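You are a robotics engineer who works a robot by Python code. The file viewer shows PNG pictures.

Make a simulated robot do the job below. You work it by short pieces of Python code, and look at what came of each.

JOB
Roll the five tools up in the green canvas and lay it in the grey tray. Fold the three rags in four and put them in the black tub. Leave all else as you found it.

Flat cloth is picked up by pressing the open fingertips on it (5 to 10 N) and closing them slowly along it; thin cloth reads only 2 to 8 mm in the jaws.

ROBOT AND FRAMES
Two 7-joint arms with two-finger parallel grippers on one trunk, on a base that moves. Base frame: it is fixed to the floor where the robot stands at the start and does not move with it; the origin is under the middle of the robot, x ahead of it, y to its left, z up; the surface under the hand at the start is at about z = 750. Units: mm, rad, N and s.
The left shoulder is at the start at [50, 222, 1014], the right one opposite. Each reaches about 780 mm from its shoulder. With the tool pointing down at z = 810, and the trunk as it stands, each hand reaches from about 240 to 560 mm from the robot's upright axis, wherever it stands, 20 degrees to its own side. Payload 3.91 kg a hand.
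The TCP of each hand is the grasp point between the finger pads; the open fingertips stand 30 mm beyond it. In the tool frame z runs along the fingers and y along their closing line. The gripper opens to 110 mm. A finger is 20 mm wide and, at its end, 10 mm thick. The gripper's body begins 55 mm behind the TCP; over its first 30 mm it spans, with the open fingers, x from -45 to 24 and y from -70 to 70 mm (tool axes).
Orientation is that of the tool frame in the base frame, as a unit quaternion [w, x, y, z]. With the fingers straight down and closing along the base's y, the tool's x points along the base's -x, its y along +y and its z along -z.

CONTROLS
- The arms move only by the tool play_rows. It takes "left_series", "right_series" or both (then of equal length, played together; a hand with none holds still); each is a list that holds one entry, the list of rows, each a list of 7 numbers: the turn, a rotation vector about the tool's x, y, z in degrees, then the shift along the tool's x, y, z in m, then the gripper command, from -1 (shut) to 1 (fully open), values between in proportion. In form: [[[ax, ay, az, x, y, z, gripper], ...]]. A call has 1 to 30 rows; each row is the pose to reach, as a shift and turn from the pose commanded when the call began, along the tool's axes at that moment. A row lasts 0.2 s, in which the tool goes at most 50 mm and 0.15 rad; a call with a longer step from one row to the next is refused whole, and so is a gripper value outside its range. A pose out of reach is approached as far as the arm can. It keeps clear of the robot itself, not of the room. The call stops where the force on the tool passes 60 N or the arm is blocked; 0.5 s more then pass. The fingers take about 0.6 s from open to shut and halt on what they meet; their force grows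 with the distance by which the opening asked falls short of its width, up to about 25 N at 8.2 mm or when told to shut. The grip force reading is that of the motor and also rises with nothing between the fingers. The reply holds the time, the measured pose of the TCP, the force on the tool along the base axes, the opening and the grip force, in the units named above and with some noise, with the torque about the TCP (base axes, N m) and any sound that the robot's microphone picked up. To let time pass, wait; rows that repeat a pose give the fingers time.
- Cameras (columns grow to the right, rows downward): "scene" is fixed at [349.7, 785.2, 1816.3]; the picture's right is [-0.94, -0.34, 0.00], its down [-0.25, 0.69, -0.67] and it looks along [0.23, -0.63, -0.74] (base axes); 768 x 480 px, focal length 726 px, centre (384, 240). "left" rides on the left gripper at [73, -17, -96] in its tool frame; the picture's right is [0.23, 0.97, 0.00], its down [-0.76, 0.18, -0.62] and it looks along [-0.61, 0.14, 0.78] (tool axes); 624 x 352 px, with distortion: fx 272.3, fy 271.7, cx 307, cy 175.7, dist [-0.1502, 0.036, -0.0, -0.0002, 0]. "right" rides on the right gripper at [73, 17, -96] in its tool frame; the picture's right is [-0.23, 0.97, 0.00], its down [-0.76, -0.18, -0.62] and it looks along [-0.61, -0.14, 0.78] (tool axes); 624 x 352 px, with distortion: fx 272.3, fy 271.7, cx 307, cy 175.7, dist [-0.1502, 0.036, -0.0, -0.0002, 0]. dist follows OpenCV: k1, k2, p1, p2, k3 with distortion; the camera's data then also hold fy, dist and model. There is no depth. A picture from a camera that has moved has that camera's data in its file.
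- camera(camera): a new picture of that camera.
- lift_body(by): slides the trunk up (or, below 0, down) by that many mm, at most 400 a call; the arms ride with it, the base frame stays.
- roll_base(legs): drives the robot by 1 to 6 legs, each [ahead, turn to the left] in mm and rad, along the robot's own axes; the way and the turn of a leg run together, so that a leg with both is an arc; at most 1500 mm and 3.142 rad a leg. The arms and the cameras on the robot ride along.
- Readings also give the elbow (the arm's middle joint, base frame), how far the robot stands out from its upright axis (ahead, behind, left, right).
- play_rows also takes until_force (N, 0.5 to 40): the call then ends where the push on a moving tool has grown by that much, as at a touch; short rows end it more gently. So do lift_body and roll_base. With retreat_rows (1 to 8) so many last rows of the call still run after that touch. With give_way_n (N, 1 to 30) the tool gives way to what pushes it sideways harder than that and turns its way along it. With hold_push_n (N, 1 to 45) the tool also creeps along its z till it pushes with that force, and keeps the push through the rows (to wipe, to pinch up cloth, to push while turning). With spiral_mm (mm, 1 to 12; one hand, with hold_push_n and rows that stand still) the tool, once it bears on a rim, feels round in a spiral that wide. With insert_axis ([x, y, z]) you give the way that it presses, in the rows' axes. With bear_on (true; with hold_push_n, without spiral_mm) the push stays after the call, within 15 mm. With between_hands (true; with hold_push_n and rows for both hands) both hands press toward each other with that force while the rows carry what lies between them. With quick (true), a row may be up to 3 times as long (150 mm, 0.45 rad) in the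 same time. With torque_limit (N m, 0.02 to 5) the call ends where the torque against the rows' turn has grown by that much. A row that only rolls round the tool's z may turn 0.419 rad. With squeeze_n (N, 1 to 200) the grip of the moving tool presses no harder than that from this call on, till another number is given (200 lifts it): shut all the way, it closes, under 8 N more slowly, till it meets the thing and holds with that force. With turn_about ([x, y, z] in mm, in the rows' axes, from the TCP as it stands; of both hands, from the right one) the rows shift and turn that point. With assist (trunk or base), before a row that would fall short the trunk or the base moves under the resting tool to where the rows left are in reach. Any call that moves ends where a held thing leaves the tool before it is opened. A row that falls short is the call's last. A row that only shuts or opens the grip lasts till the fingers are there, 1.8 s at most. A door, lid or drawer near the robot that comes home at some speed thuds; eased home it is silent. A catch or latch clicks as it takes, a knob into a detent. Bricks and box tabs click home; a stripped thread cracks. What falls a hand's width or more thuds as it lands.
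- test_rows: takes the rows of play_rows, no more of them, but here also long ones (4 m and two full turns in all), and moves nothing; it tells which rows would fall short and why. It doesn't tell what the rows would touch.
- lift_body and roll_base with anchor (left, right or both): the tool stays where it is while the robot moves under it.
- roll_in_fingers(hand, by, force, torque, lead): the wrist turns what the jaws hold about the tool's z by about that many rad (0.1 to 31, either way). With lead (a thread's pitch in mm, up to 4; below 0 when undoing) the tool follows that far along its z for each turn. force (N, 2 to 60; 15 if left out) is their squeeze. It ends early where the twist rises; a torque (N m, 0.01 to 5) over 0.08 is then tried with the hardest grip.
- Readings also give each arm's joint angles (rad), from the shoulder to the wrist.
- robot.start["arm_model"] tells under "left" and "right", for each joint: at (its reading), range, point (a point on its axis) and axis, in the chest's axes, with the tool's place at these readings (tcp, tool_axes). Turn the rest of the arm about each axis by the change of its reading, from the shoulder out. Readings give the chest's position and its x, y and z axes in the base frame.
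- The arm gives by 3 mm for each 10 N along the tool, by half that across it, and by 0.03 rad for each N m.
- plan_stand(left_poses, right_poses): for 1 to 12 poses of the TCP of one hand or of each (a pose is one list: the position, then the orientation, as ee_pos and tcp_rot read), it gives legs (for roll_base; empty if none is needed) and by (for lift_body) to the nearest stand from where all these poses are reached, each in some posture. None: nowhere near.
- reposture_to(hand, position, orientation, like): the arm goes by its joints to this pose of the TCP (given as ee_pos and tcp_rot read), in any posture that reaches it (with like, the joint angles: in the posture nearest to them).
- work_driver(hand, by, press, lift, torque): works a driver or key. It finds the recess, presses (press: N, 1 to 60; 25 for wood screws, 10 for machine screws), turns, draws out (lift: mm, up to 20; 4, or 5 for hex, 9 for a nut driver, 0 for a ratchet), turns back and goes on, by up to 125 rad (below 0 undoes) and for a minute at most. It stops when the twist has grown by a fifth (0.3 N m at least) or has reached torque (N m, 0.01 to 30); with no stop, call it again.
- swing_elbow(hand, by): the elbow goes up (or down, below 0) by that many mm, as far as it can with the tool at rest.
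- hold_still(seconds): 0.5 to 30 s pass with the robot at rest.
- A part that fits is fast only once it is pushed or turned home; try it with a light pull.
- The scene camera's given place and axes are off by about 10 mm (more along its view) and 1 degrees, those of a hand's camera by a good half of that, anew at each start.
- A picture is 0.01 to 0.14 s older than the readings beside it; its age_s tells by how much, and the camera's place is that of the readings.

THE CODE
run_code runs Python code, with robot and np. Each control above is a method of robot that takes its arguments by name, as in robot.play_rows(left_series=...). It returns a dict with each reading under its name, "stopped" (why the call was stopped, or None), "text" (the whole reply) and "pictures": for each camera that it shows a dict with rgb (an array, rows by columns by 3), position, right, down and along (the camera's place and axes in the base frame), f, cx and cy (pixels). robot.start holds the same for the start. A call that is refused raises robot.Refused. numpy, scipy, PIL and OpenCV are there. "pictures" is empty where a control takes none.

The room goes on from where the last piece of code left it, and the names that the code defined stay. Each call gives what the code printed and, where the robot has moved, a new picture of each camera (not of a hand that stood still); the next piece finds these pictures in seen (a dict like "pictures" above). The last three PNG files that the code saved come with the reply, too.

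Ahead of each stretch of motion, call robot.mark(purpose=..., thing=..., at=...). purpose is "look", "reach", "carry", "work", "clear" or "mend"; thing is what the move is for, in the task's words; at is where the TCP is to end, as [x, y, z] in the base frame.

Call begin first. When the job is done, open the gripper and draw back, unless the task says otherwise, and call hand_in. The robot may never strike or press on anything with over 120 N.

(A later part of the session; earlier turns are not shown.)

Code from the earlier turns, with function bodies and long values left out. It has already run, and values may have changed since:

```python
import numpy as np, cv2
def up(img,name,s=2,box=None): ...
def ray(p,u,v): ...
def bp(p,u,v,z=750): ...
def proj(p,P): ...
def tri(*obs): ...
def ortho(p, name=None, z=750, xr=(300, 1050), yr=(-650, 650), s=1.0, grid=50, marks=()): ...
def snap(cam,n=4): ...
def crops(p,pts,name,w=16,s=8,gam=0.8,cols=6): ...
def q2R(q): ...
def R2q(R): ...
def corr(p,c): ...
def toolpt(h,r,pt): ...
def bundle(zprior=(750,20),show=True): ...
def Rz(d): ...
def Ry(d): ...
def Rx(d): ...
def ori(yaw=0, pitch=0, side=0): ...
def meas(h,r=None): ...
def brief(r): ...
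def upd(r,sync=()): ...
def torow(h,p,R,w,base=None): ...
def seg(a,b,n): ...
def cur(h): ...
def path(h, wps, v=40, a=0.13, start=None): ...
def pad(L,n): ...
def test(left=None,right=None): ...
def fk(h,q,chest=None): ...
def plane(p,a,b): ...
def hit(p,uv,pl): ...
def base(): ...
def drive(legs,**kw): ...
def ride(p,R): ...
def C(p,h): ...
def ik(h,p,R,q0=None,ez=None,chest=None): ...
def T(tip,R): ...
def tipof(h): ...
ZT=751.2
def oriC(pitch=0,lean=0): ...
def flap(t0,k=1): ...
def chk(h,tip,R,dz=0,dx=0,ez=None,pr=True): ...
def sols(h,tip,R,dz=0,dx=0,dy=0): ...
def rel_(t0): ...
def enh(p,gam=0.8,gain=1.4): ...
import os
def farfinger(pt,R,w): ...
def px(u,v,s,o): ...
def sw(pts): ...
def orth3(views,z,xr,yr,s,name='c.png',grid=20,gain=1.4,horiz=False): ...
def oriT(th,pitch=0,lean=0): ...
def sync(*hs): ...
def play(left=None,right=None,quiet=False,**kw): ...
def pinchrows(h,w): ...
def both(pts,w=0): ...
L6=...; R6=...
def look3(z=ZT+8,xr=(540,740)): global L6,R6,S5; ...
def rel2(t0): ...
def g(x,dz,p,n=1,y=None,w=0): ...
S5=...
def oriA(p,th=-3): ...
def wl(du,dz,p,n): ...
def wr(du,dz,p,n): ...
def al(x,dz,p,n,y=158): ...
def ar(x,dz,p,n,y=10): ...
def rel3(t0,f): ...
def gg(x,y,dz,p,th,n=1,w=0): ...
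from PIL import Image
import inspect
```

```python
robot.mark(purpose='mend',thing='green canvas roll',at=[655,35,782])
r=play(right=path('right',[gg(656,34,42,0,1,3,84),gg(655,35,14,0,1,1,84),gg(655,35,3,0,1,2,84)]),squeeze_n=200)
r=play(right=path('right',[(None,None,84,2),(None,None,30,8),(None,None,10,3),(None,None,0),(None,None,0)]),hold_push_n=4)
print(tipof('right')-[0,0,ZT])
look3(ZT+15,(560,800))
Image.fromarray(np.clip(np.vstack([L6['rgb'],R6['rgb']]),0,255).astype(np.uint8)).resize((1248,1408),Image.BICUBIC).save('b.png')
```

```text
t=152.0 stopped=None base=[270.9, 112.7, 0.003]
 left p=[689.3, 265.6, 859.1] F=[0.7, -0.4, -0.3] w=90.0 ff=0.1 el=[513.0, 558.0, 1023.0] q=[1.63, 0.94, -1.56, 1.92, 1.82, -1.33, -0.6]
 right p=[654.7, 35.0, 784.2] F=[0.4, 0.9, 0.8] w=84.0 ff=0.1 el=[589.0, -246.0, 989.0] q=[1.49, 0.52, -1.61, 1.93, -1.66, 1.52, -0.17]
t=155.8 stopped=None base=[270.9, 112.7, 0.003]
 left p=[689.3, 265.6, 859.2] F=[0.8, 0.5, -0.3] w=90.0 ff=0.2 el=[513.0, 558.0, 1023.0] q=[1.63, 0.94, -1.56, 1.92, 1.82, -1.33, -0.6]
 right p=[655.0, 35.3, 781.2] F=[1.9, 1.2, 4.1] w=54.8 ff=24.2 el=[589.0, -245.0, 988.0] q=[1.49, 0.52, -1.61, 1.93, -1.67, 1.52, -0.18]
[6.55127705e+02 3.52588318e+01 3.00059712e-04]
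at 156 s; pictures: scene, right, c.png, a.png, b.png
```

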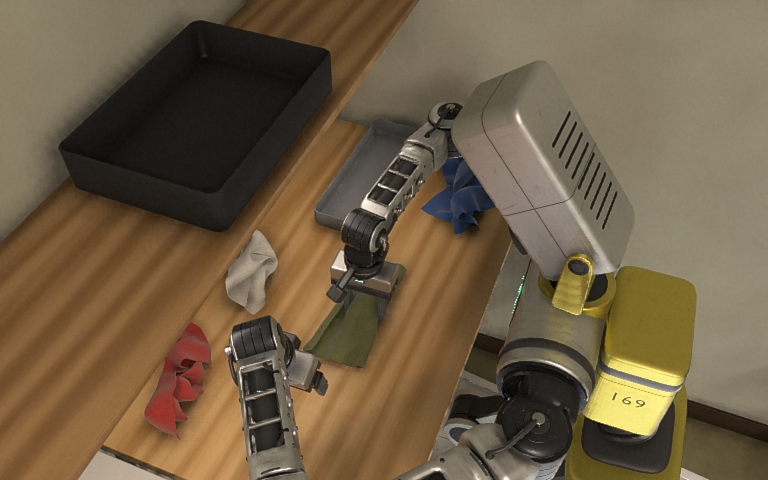

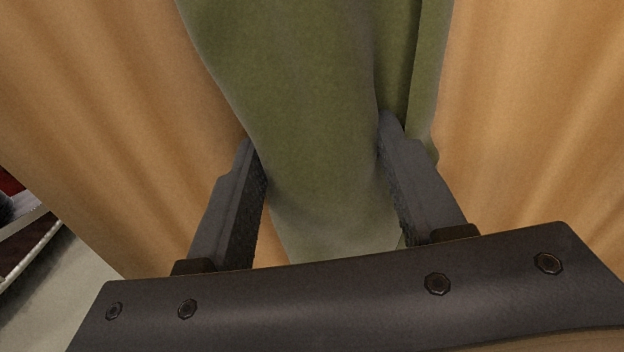

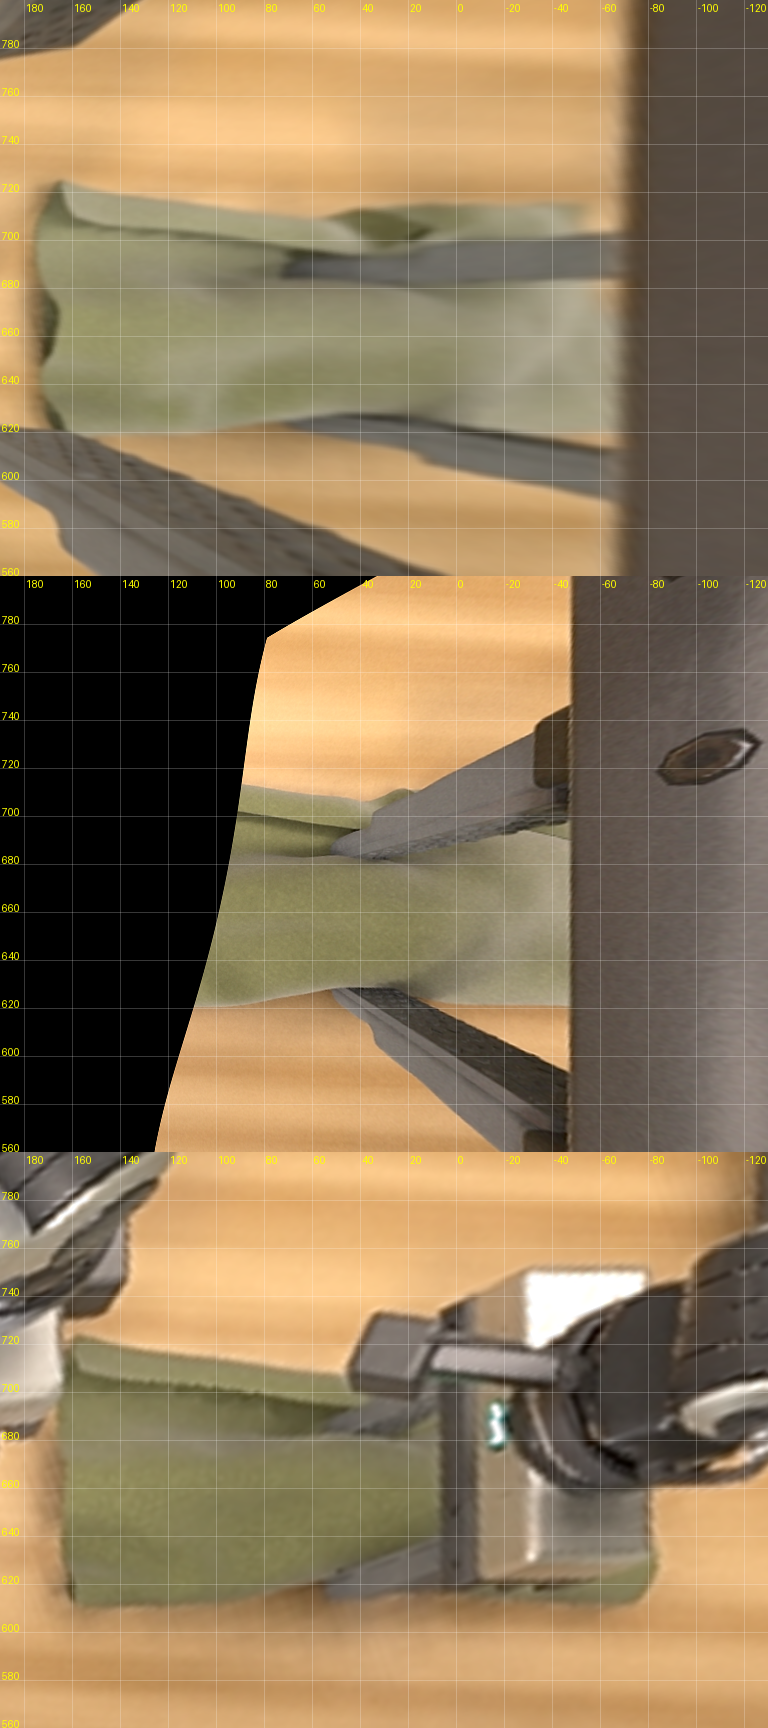

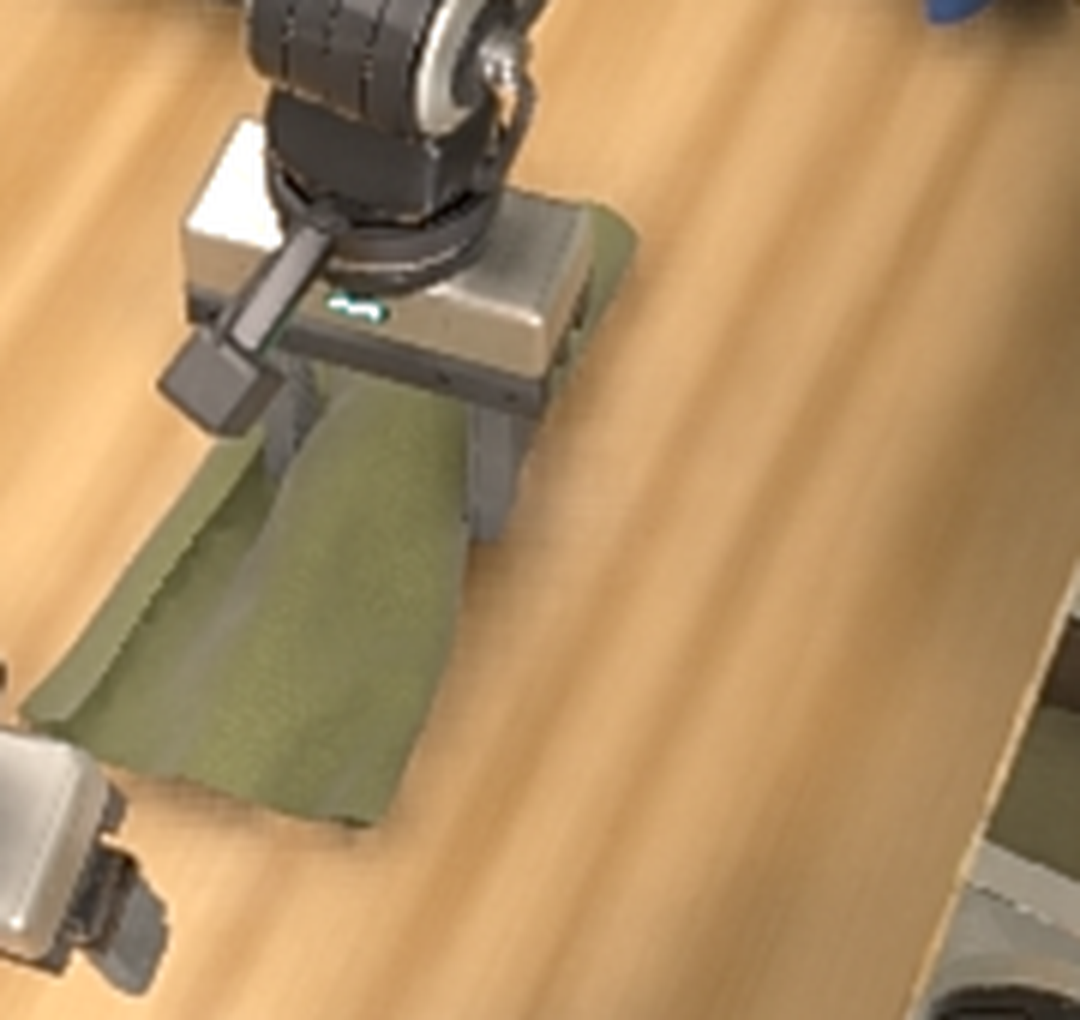

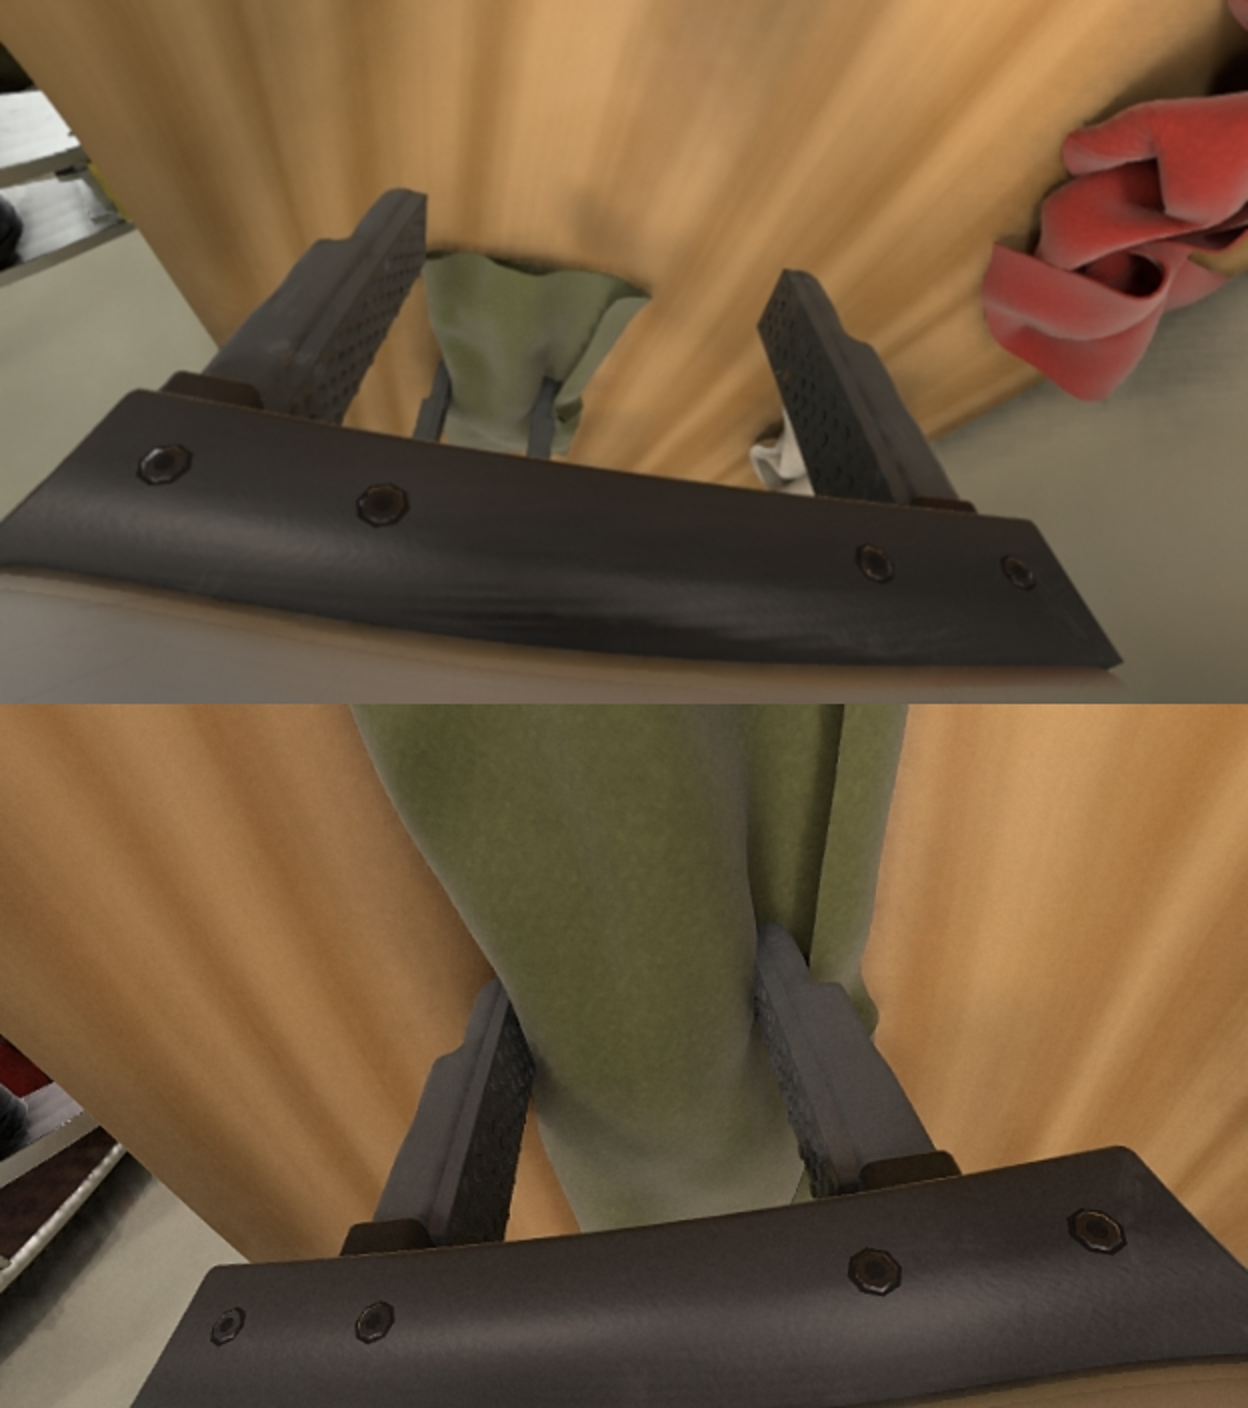

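```python
robot.mark(purpose='carry',thing='green canvas roll',at=[655,35,793])
r=play(right=path('right',[gg(655,35,5,0,1,3,0),gg(655,35,12,0,1,3,0)]))
print(r['text'])
look3(ZT+20,(560,800))
Image.fromarray(np.clip(np.vstack([L6['rgb'],R6['rgb']]),0,255).astype(np.uint8)).resize((1248,1408),Image.BICUBIC).save('b.png')
```

```text
t=157.4 stopped=None base=[270.9, 112.7, 0.003]
 left p=[689.4, 265.5, 859.2] F=[0.8, 0.5, -0.3] w=90.0 ff=0.1 el=[513.0, 558.0, 1023.0] q=[1.63, 0.94, -1.56, 1.92, 1.82, -1.33, -0.6]
 right p=[654.9, 34.1, 792.9] F=[-0.7, -0.2, -1.4] w=54.8 ff=23.8 el=[588.0, -247.0, 993.0] q=[1.5, 0.53, -1.59, 1.93, -1.64, 1.54, -0.18]
t: 157.4
left_ee_pos: [689.4, 265.5, 859.2]
left_tcp_rot: [0.123, 0.697, 0.696, -0.12]
left_contact_force: [0.8, 0.5, -0.3]
left_ft_torque: [-0.02, 0.01, -0.26]
left_width: 90.0
left_finger_force: 0.1
left_joint angles: [1.632, 0.941, -1.555, 1.925, 1.815, -1.33, -0.604]
left_elbow: [513.0, 558.0, 1023.0]
right_ee_pos: [654.9, 34.1, 792.9]
right_tcp_rot: [-0.003, 0.7, 0.714, 0.001]
right_contact_force: [-0.7, -0.2, -1.4]
right_ft_torque: [0.01, 0.12, -0.14]
right_width: 54.8
right_finger_force: 23.8
right_joint angles: [1.504, 0.529, -1.592, 1.93, -1.639, 1.536, -0.185]
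right_elbow: [588.0, -247.0, 993.0]
right joints allow a turn about the tool's z of: [3.142, -2.793]
trunk travel left (down, up): [-253.0, 229.0]
robot x, y, heading: [270.9, 112.7, 0.003]
stands out: [480.0, 290.0, 510.0, 410.0]
chest position: [271.7, 107.5, 1011.0]
chest axes: [[1.0, 0.0004, 0.0], [-0.0004, 1.0, 0.0], [0.0, 0.0, 1.0]]
at 158 s; pictures: scene, right, c.png, a.png, b.png
```

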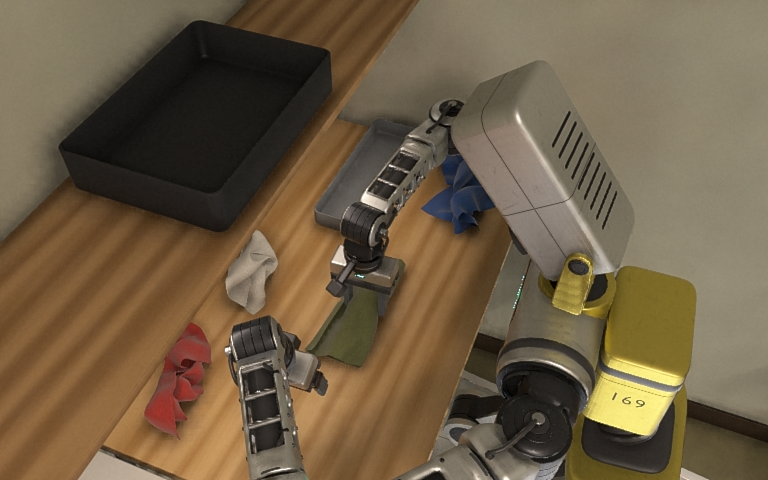

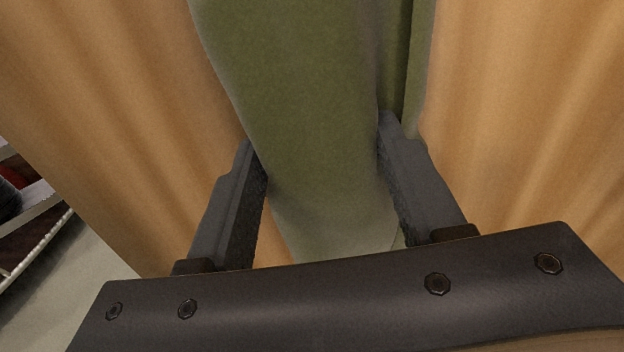

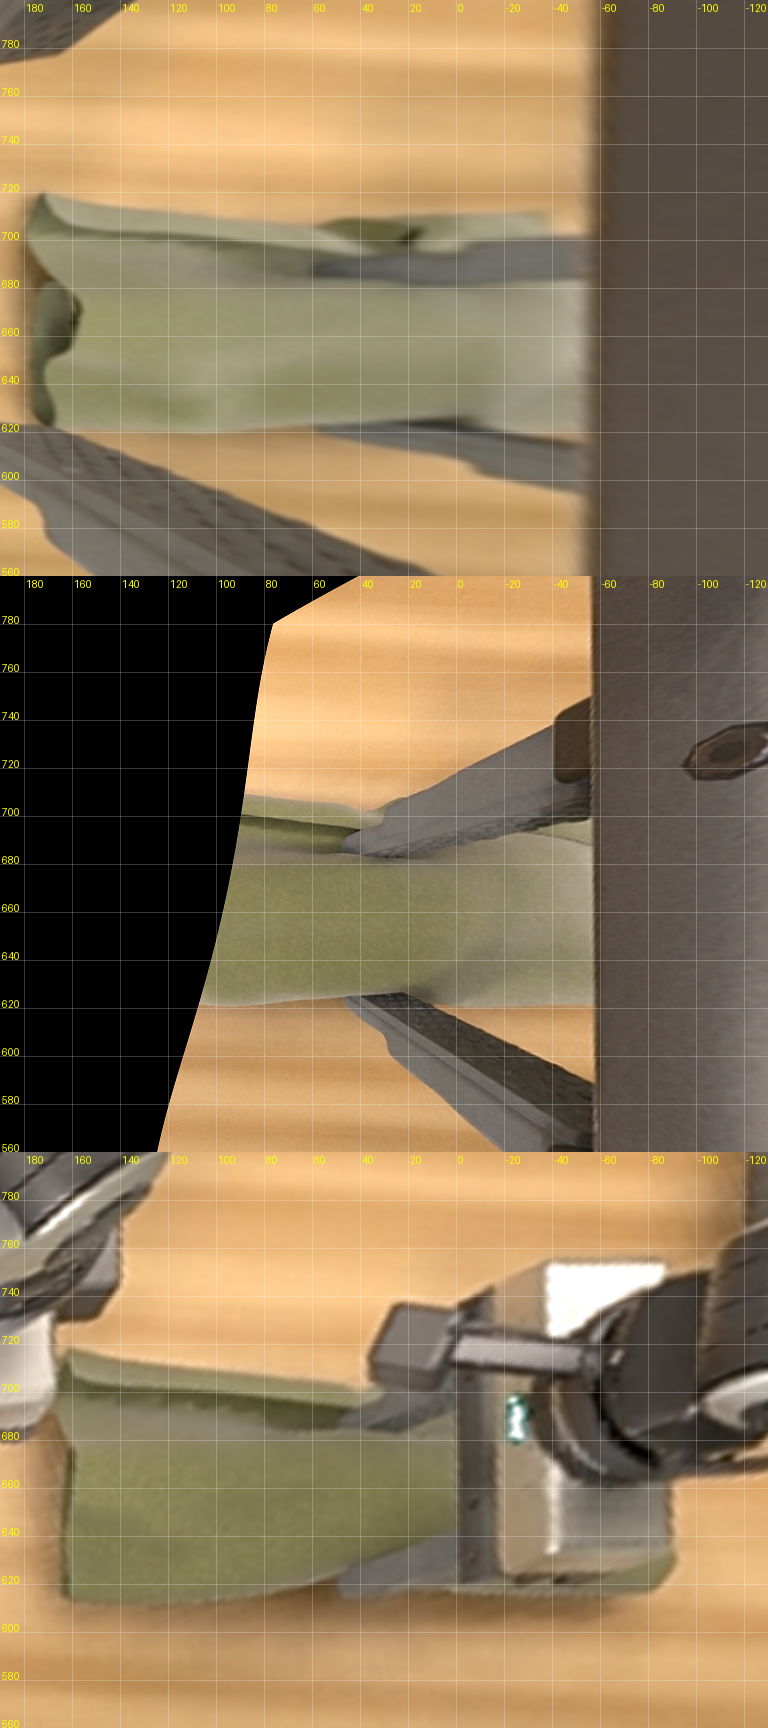

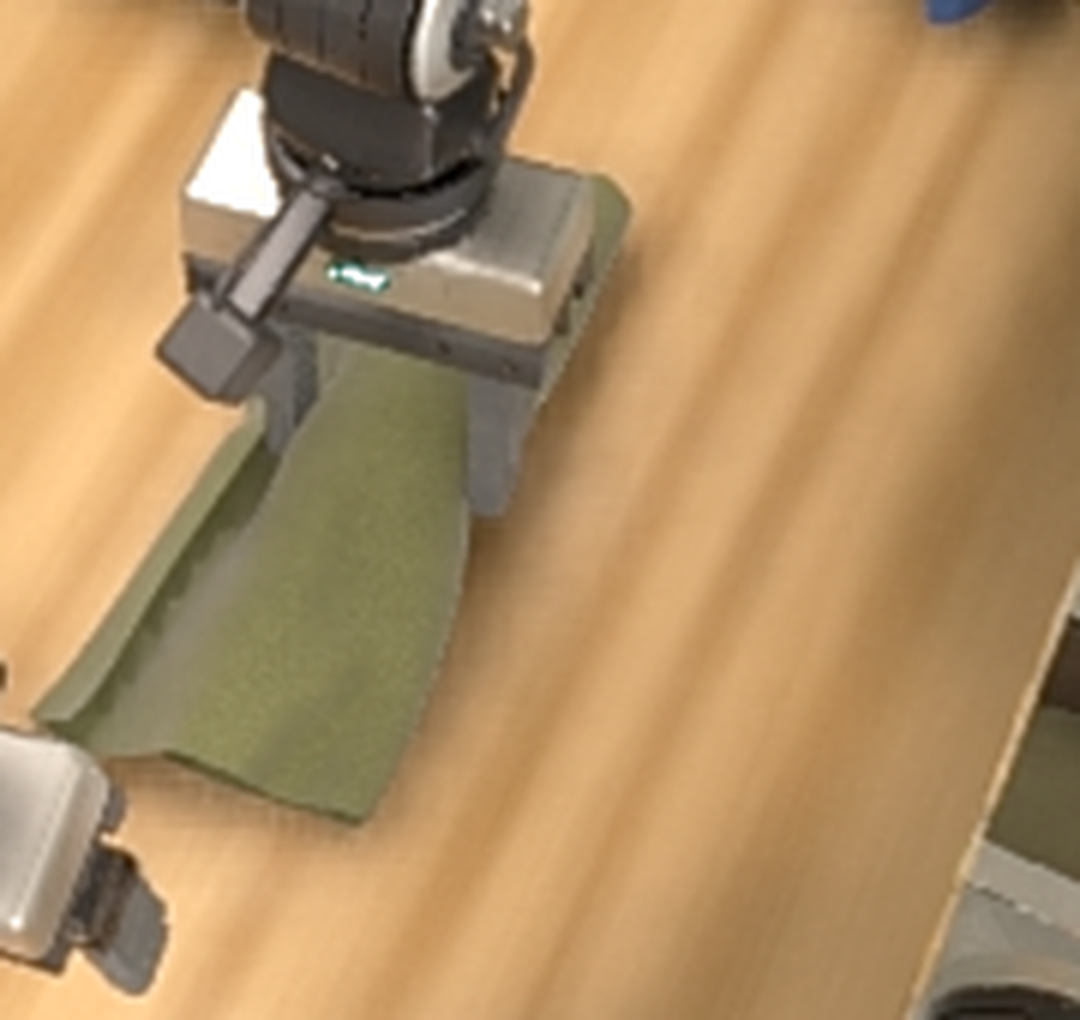

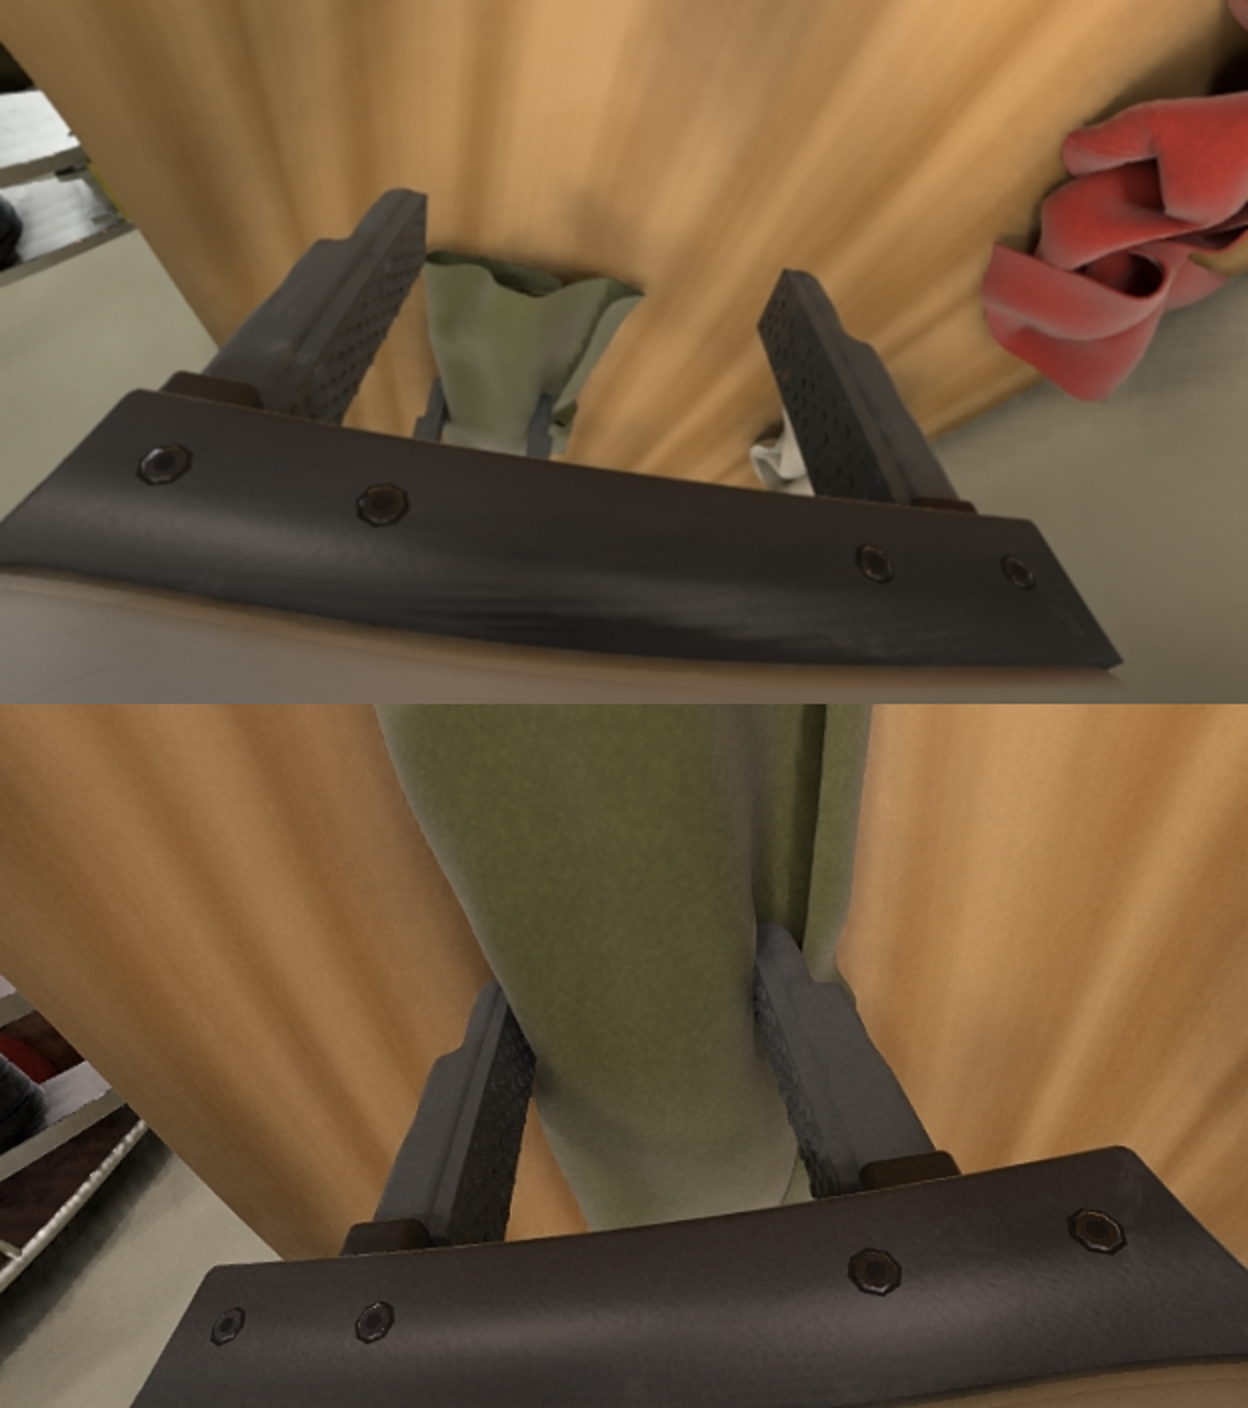

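```python
robot.mark(purpose='carry',thing='green canvas roll',at=[668,5,853])
r=play(right=path('right',[gg(656,35,22,0,1,1,0),gg(660,30,48,0,1,2,0),gg(666,12,68,0,0,2,0),gg(668,5,72,0,0,1,0)]))
print(r['right_ft_torque'])
look3(ZT+85,(560,800))
Image.fromarray(np.clip(np.vstack([L6['rgb'],R6['rgb']]),0,255).astype(np.uint8)).resize((1248,1408),Image.BICUBIC).save('b.png')
```

```text
t=159.3 stopped=None base=[270.9, 112.7, 0.003]
 left p=[689.4, 265.6, 859.1] F=[0.4, 0.9, -0.5] w=90.0 ff=0.0 el=[513.0, 558.0, 1023.0] q=[1.63, 0.94, -1.56, 1.92, 1.82, -1.33, -0.6]
 right p=[668.4, 4.7, 853.4] F=[1.5, 1.5, -0.9] w=54.5 ff=23.8 el=[577.0, -269.0, 1021.0] q=[1.61, 0.61, -1.5, 1.92, -1.51, 1.64, -0.25]
[-0.21, 0.22, -0.07]
at 161 s; pictures: scene, right, c.png, a.png, b.png
```

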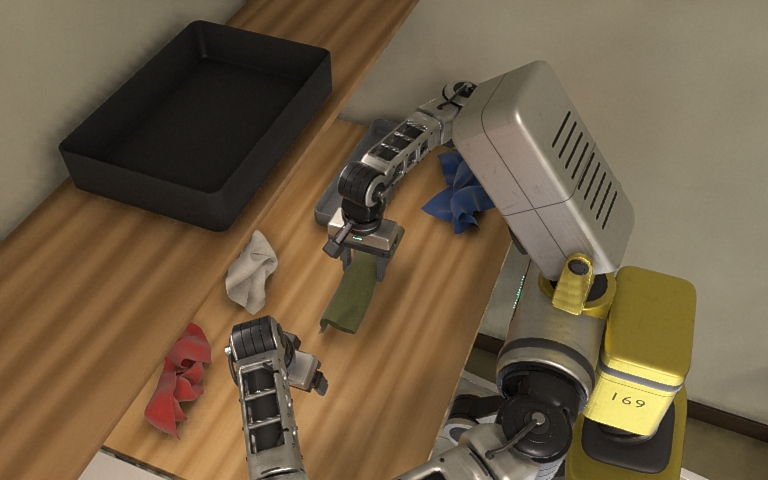

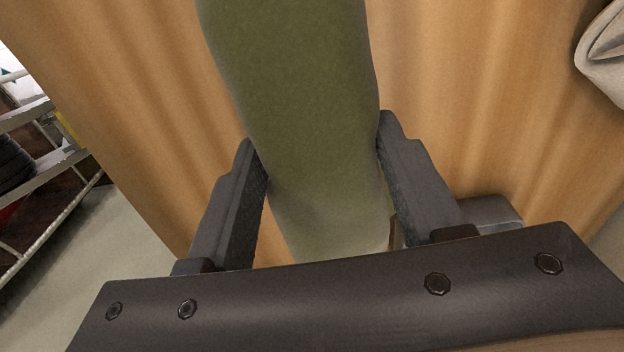

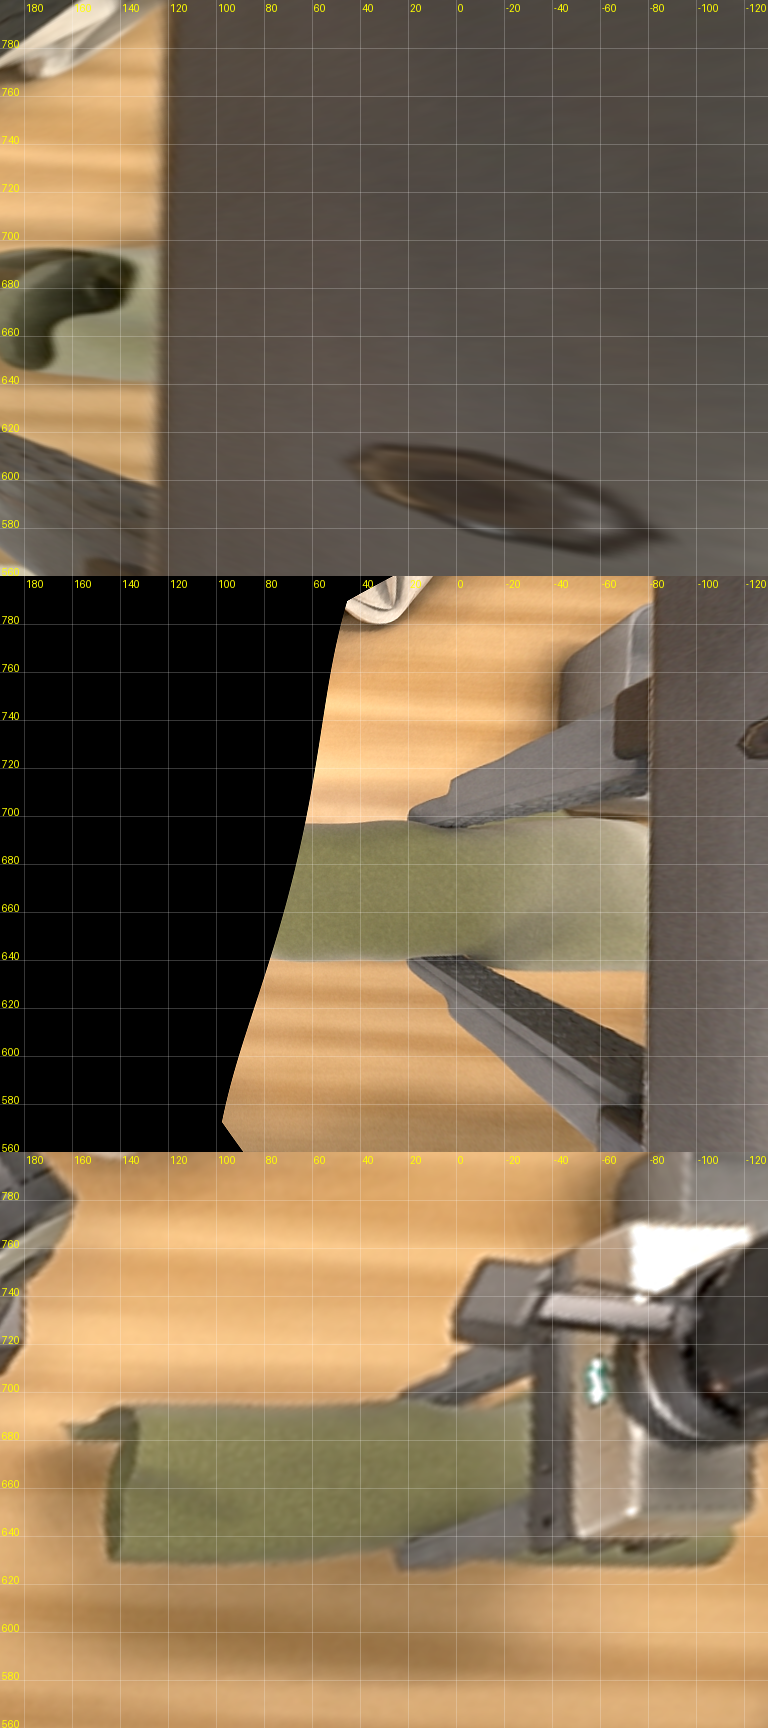

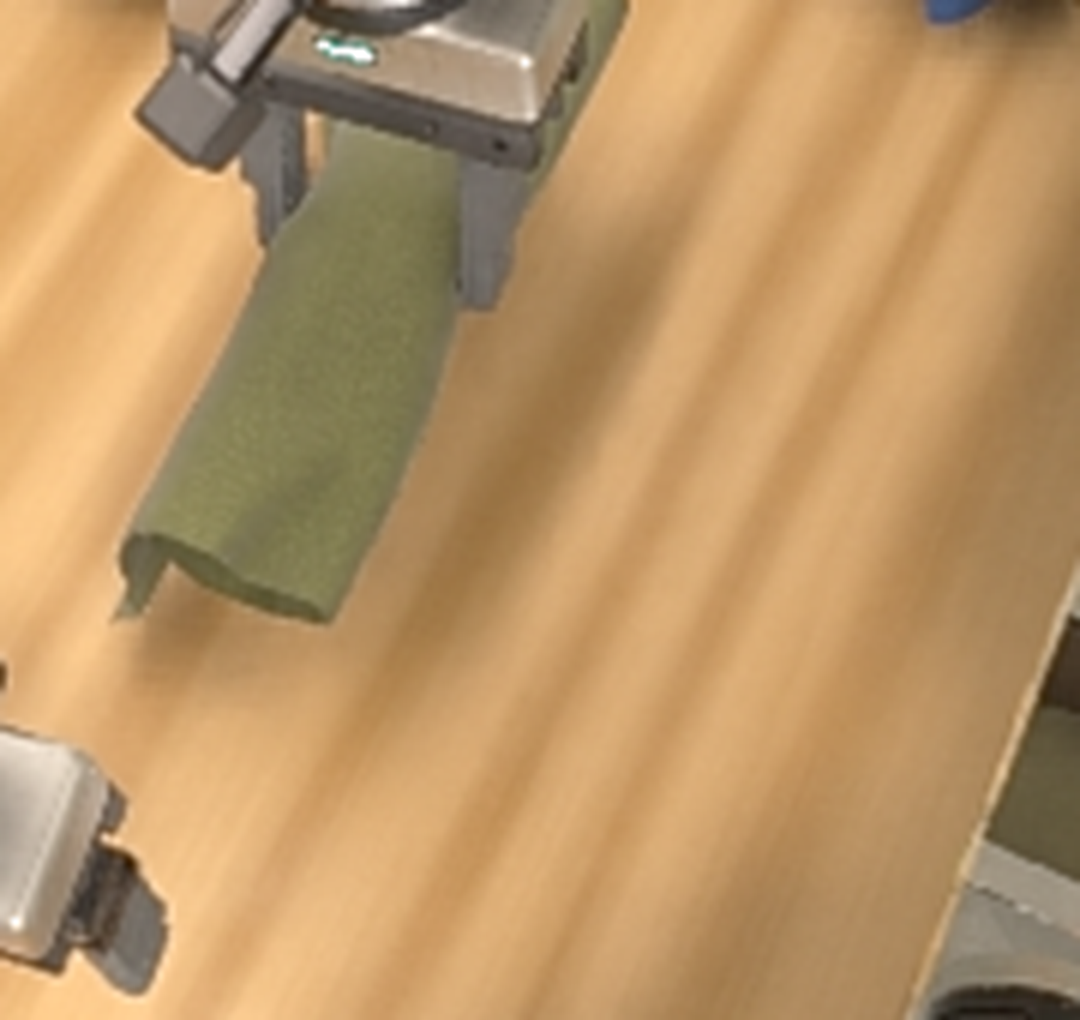

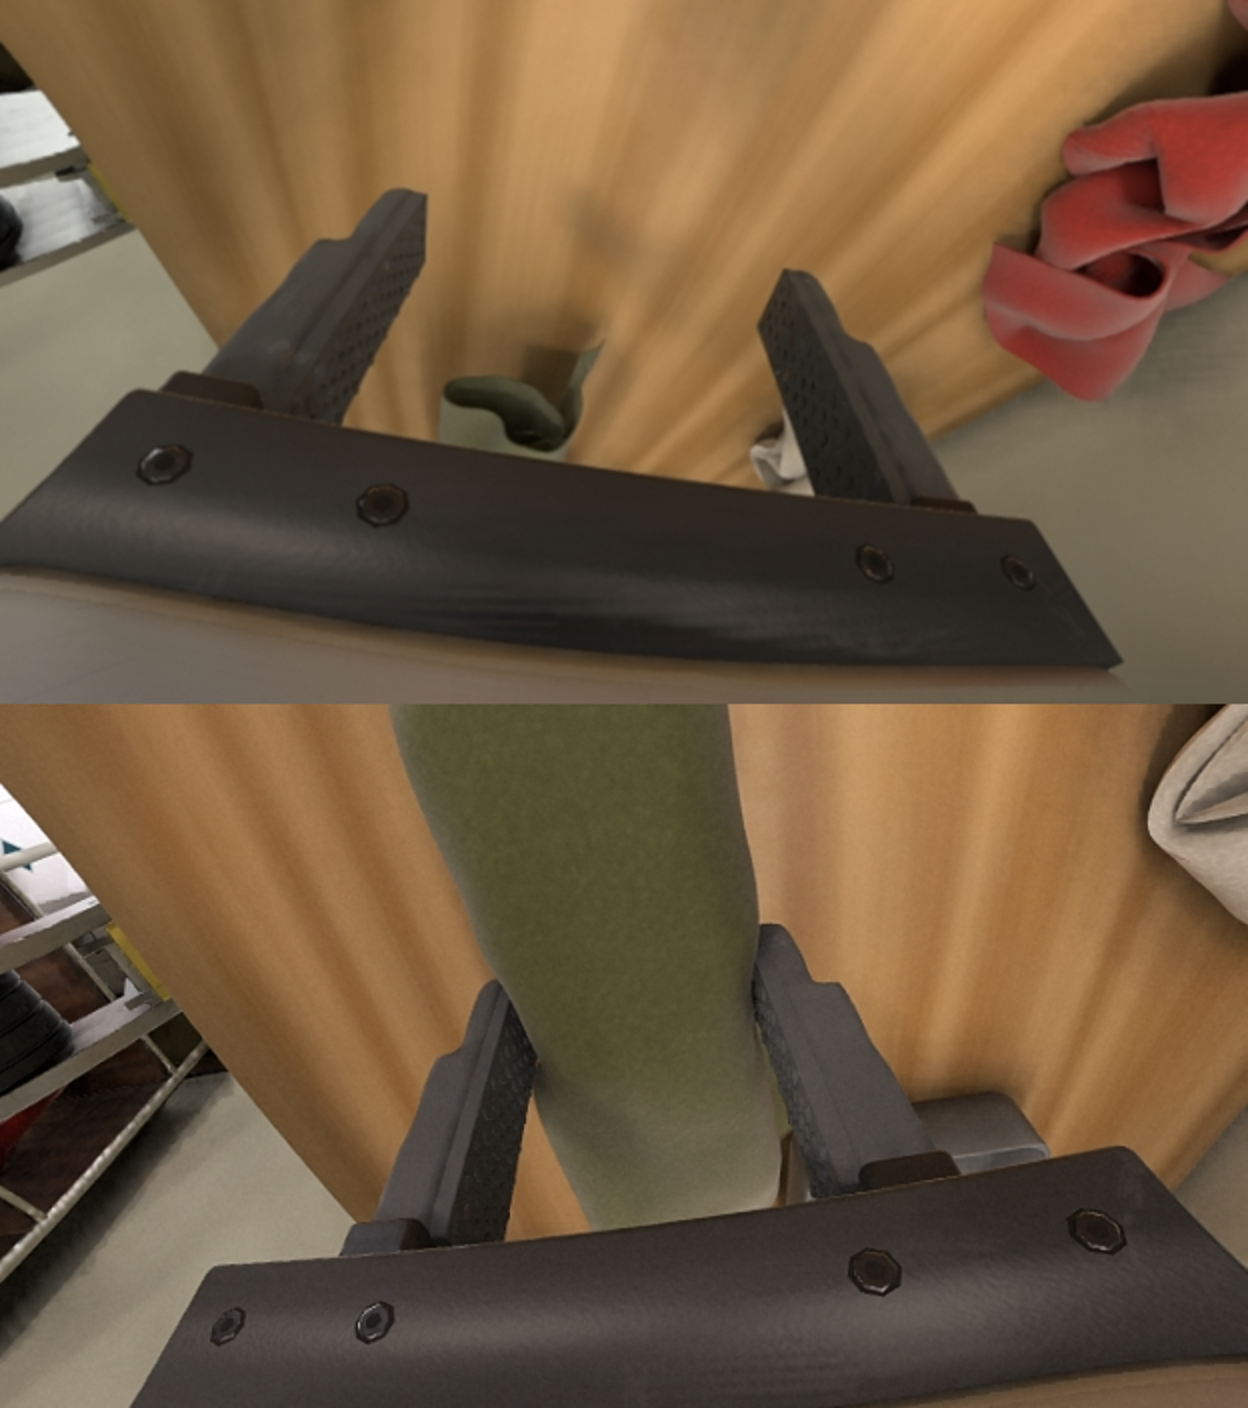

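```python
Lc,Sc=C(L6,'left'),C(S5,'scene')
print('tail corner',tri((Lc,302.3,169.8),(Sc,*px(115,620,6,(300,230)))))
W=[gg(670,-15,75,-1,-0.3,1,0),gg(672,-275,76,-11,-3,8,0),gg(676,-298,72,-13,-3.1,1,0),gg(680,-302,68,-14,-3.1,1,0)]
W2=[gg(700,-302,50,-15,-3.1,2,0),gg(722,-302,43,-15,-3.1,2,0),gg(750,-302,33,-14,-3.1,2,0),gg(763,-302,17,-6,-3.1,2,0),gg(768,-302,8,0,-3.1,2,0)]
test(right=path('right',W+W2))
q,e,pts=sols('right',[750,-302,ZT+33],oriT(-3.1,-14));print(q.round(2),e,np.round(pts))
robot.mark(purpose='carry',thing='green canvas roll',at=[687,-302,848])
r=play(right=path('right',W))
R6=snap('right',3);S5=snap('scene',4)
orth3([C(R6,'right'),C(S5,'scene')],ZT+37,(600,880),(-480,-100),2.2,name='c.png')
up(enh(R6)['rgb'],'b.png',2)
```

```text
tail corner (array([712. , 115.8, 761.3]), [np.float64(0.7), np.float64(0.7)])
every row is in reach
[ 1.54  0.93 -1.57  1.12 -1.52  1.78 -1.32] 0.0009568646472304764 [[ 322.  -50. 1011.]
 [ 322. -115. 1011.]
 [ 375. -186. 1009.]
 [ 517. -340. 1005.]
 [ 611. -342. 1003.]
 [ 803. -305.  998.]
 [ 790. -304.  944.]]
t=163.8 stopped=None base=[270.9, 112.7, 0.003]
 left p=[689.3, 265.5, 859.2] F=[0.8, -0.7, -0.1] w=90.0 ff=0.1 el=[513.0, 558.0, 1023.0] q=[1.63, 0.94, -1.56, 1.92, 1.82, -1.33, -0.6]
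 right p=[686.8, -303.1, 847.3] F=[-0.1, 0.2, -0.3] w=54.5 ff=24.0 el=[456.0, -381.0, 1013.0] q=[1.58, 1.17, -1.51, 1.51, -1.48, 1.87, -1.16]
at 166 s; pictures: scene, right, c.png, b.png
```

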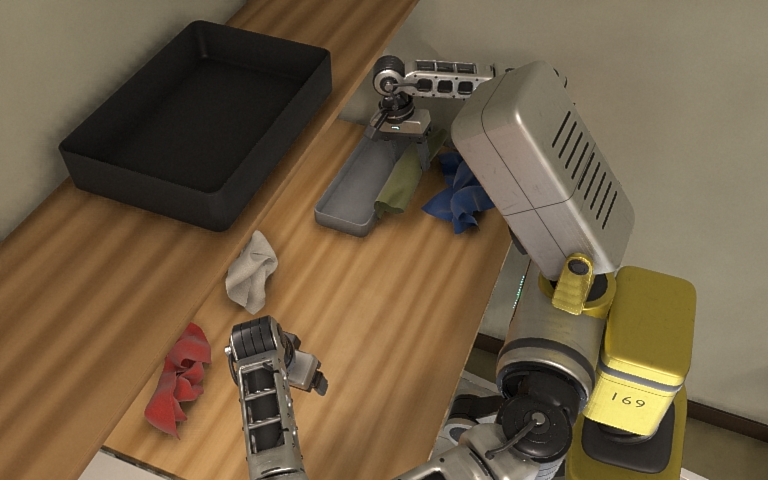

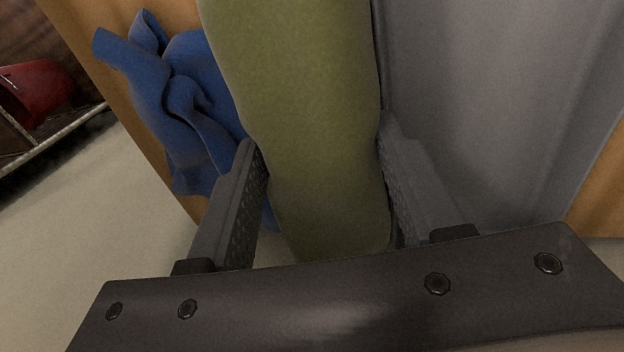

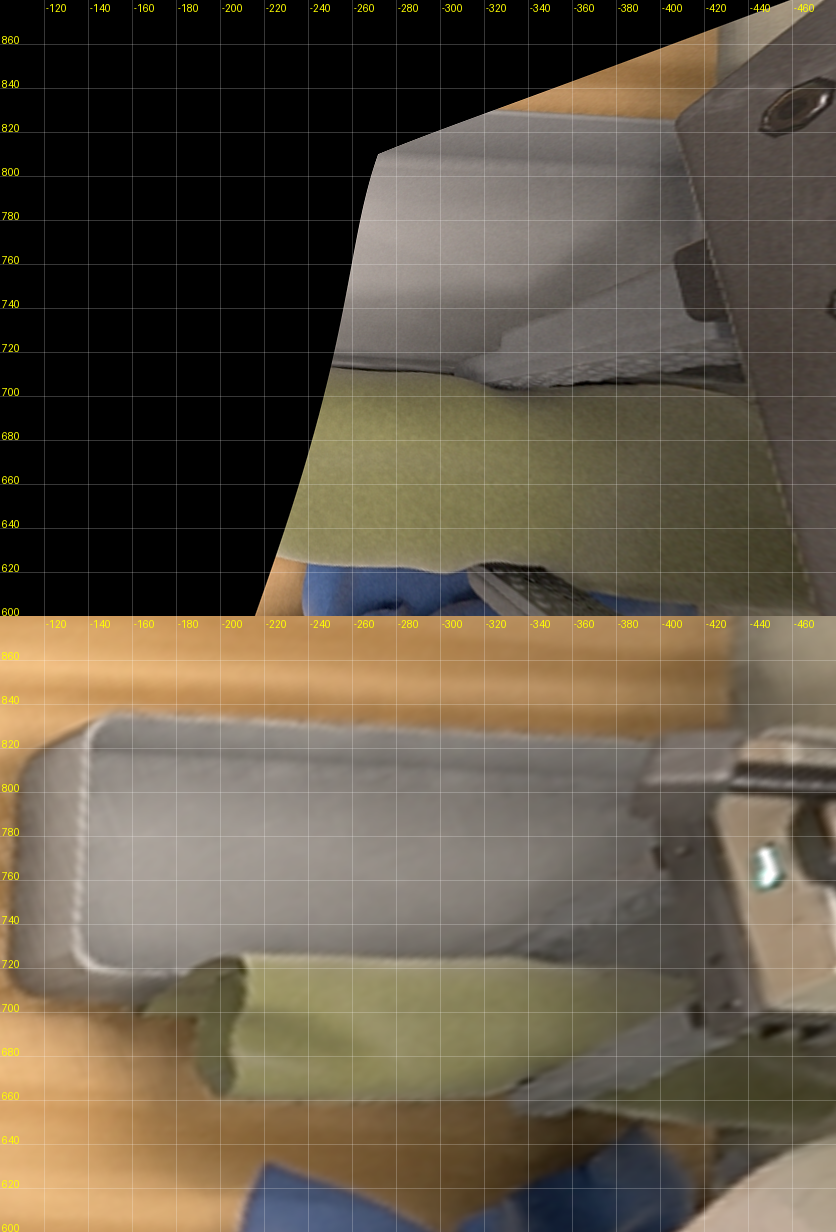

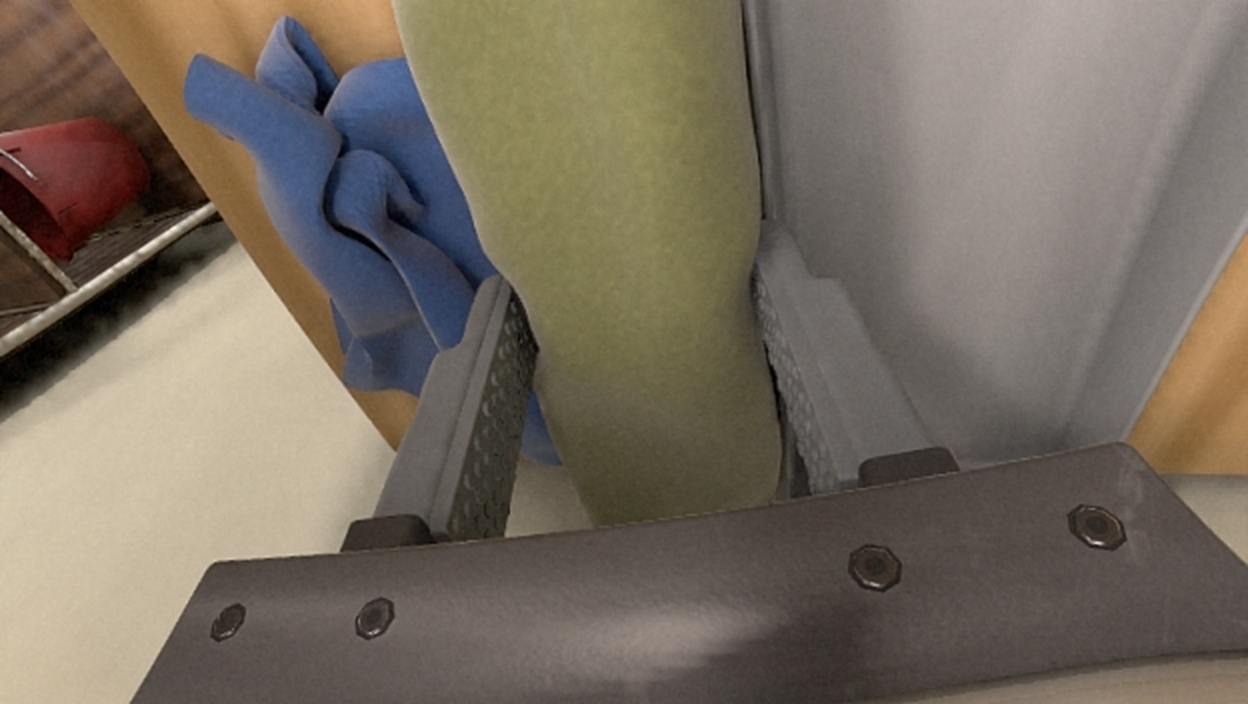

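```python
W2=[gg(700,-301,53,-15,-3.1,2,0),gg(724,-301,46,-15,-3.1,2,0),gg(752,-301,35,-14,-3.1,2,0),gg(765,-301,19,-7,-3.1,2,0),gg(770,-301,9,-1,-3.1,2,0),gg(770,-301,6,0,-3.1,1,0)]
robot.mark(purpose='carry',thing='green canvas roll',at=[770,-301,787])
r=play(right=path('right',W2))
R6=snap('right',3);S5=snap('scene',4)
orth3([C(R6,'right'),C(S5,'scene')],ZT+15,(660,880),(-480,-100),2.4,name='c.png')
up(enh(S5)['rgb'],'a.png',7,(300,110,440,250))
```

```text
t=169.0 stopped=stopped in row 10 (right hand): the held thing left the tool; the commanded pose is now the measured one base=[270.9, 112.7, 0.003]
 left p=[689.0, 265.9, 859.0] F=[1.4, -0.5, -1.3] w=90.0 ff=0.0 el=[513.0, 558.0, 1023.0] q=[1.63, 0.94, -1.56, 1.92, 1.82, -1.33, -0.6]
 right p=[769.9, -301.1, 799.2] F=[0.3, 0.4, 6.0] w=15.2 ff=18.5 el=[499.0, -354.0, 997.0] q=[1.48, 1.0, -1.51, 1.25, -1.59, 1.61, -1.26]
TEXT: ['stopped in row 10 (right hand): the held thing left the tool; the commanded pose is now the measured one']
at 170 s; pictures: scene, right, c.png, a.png
```

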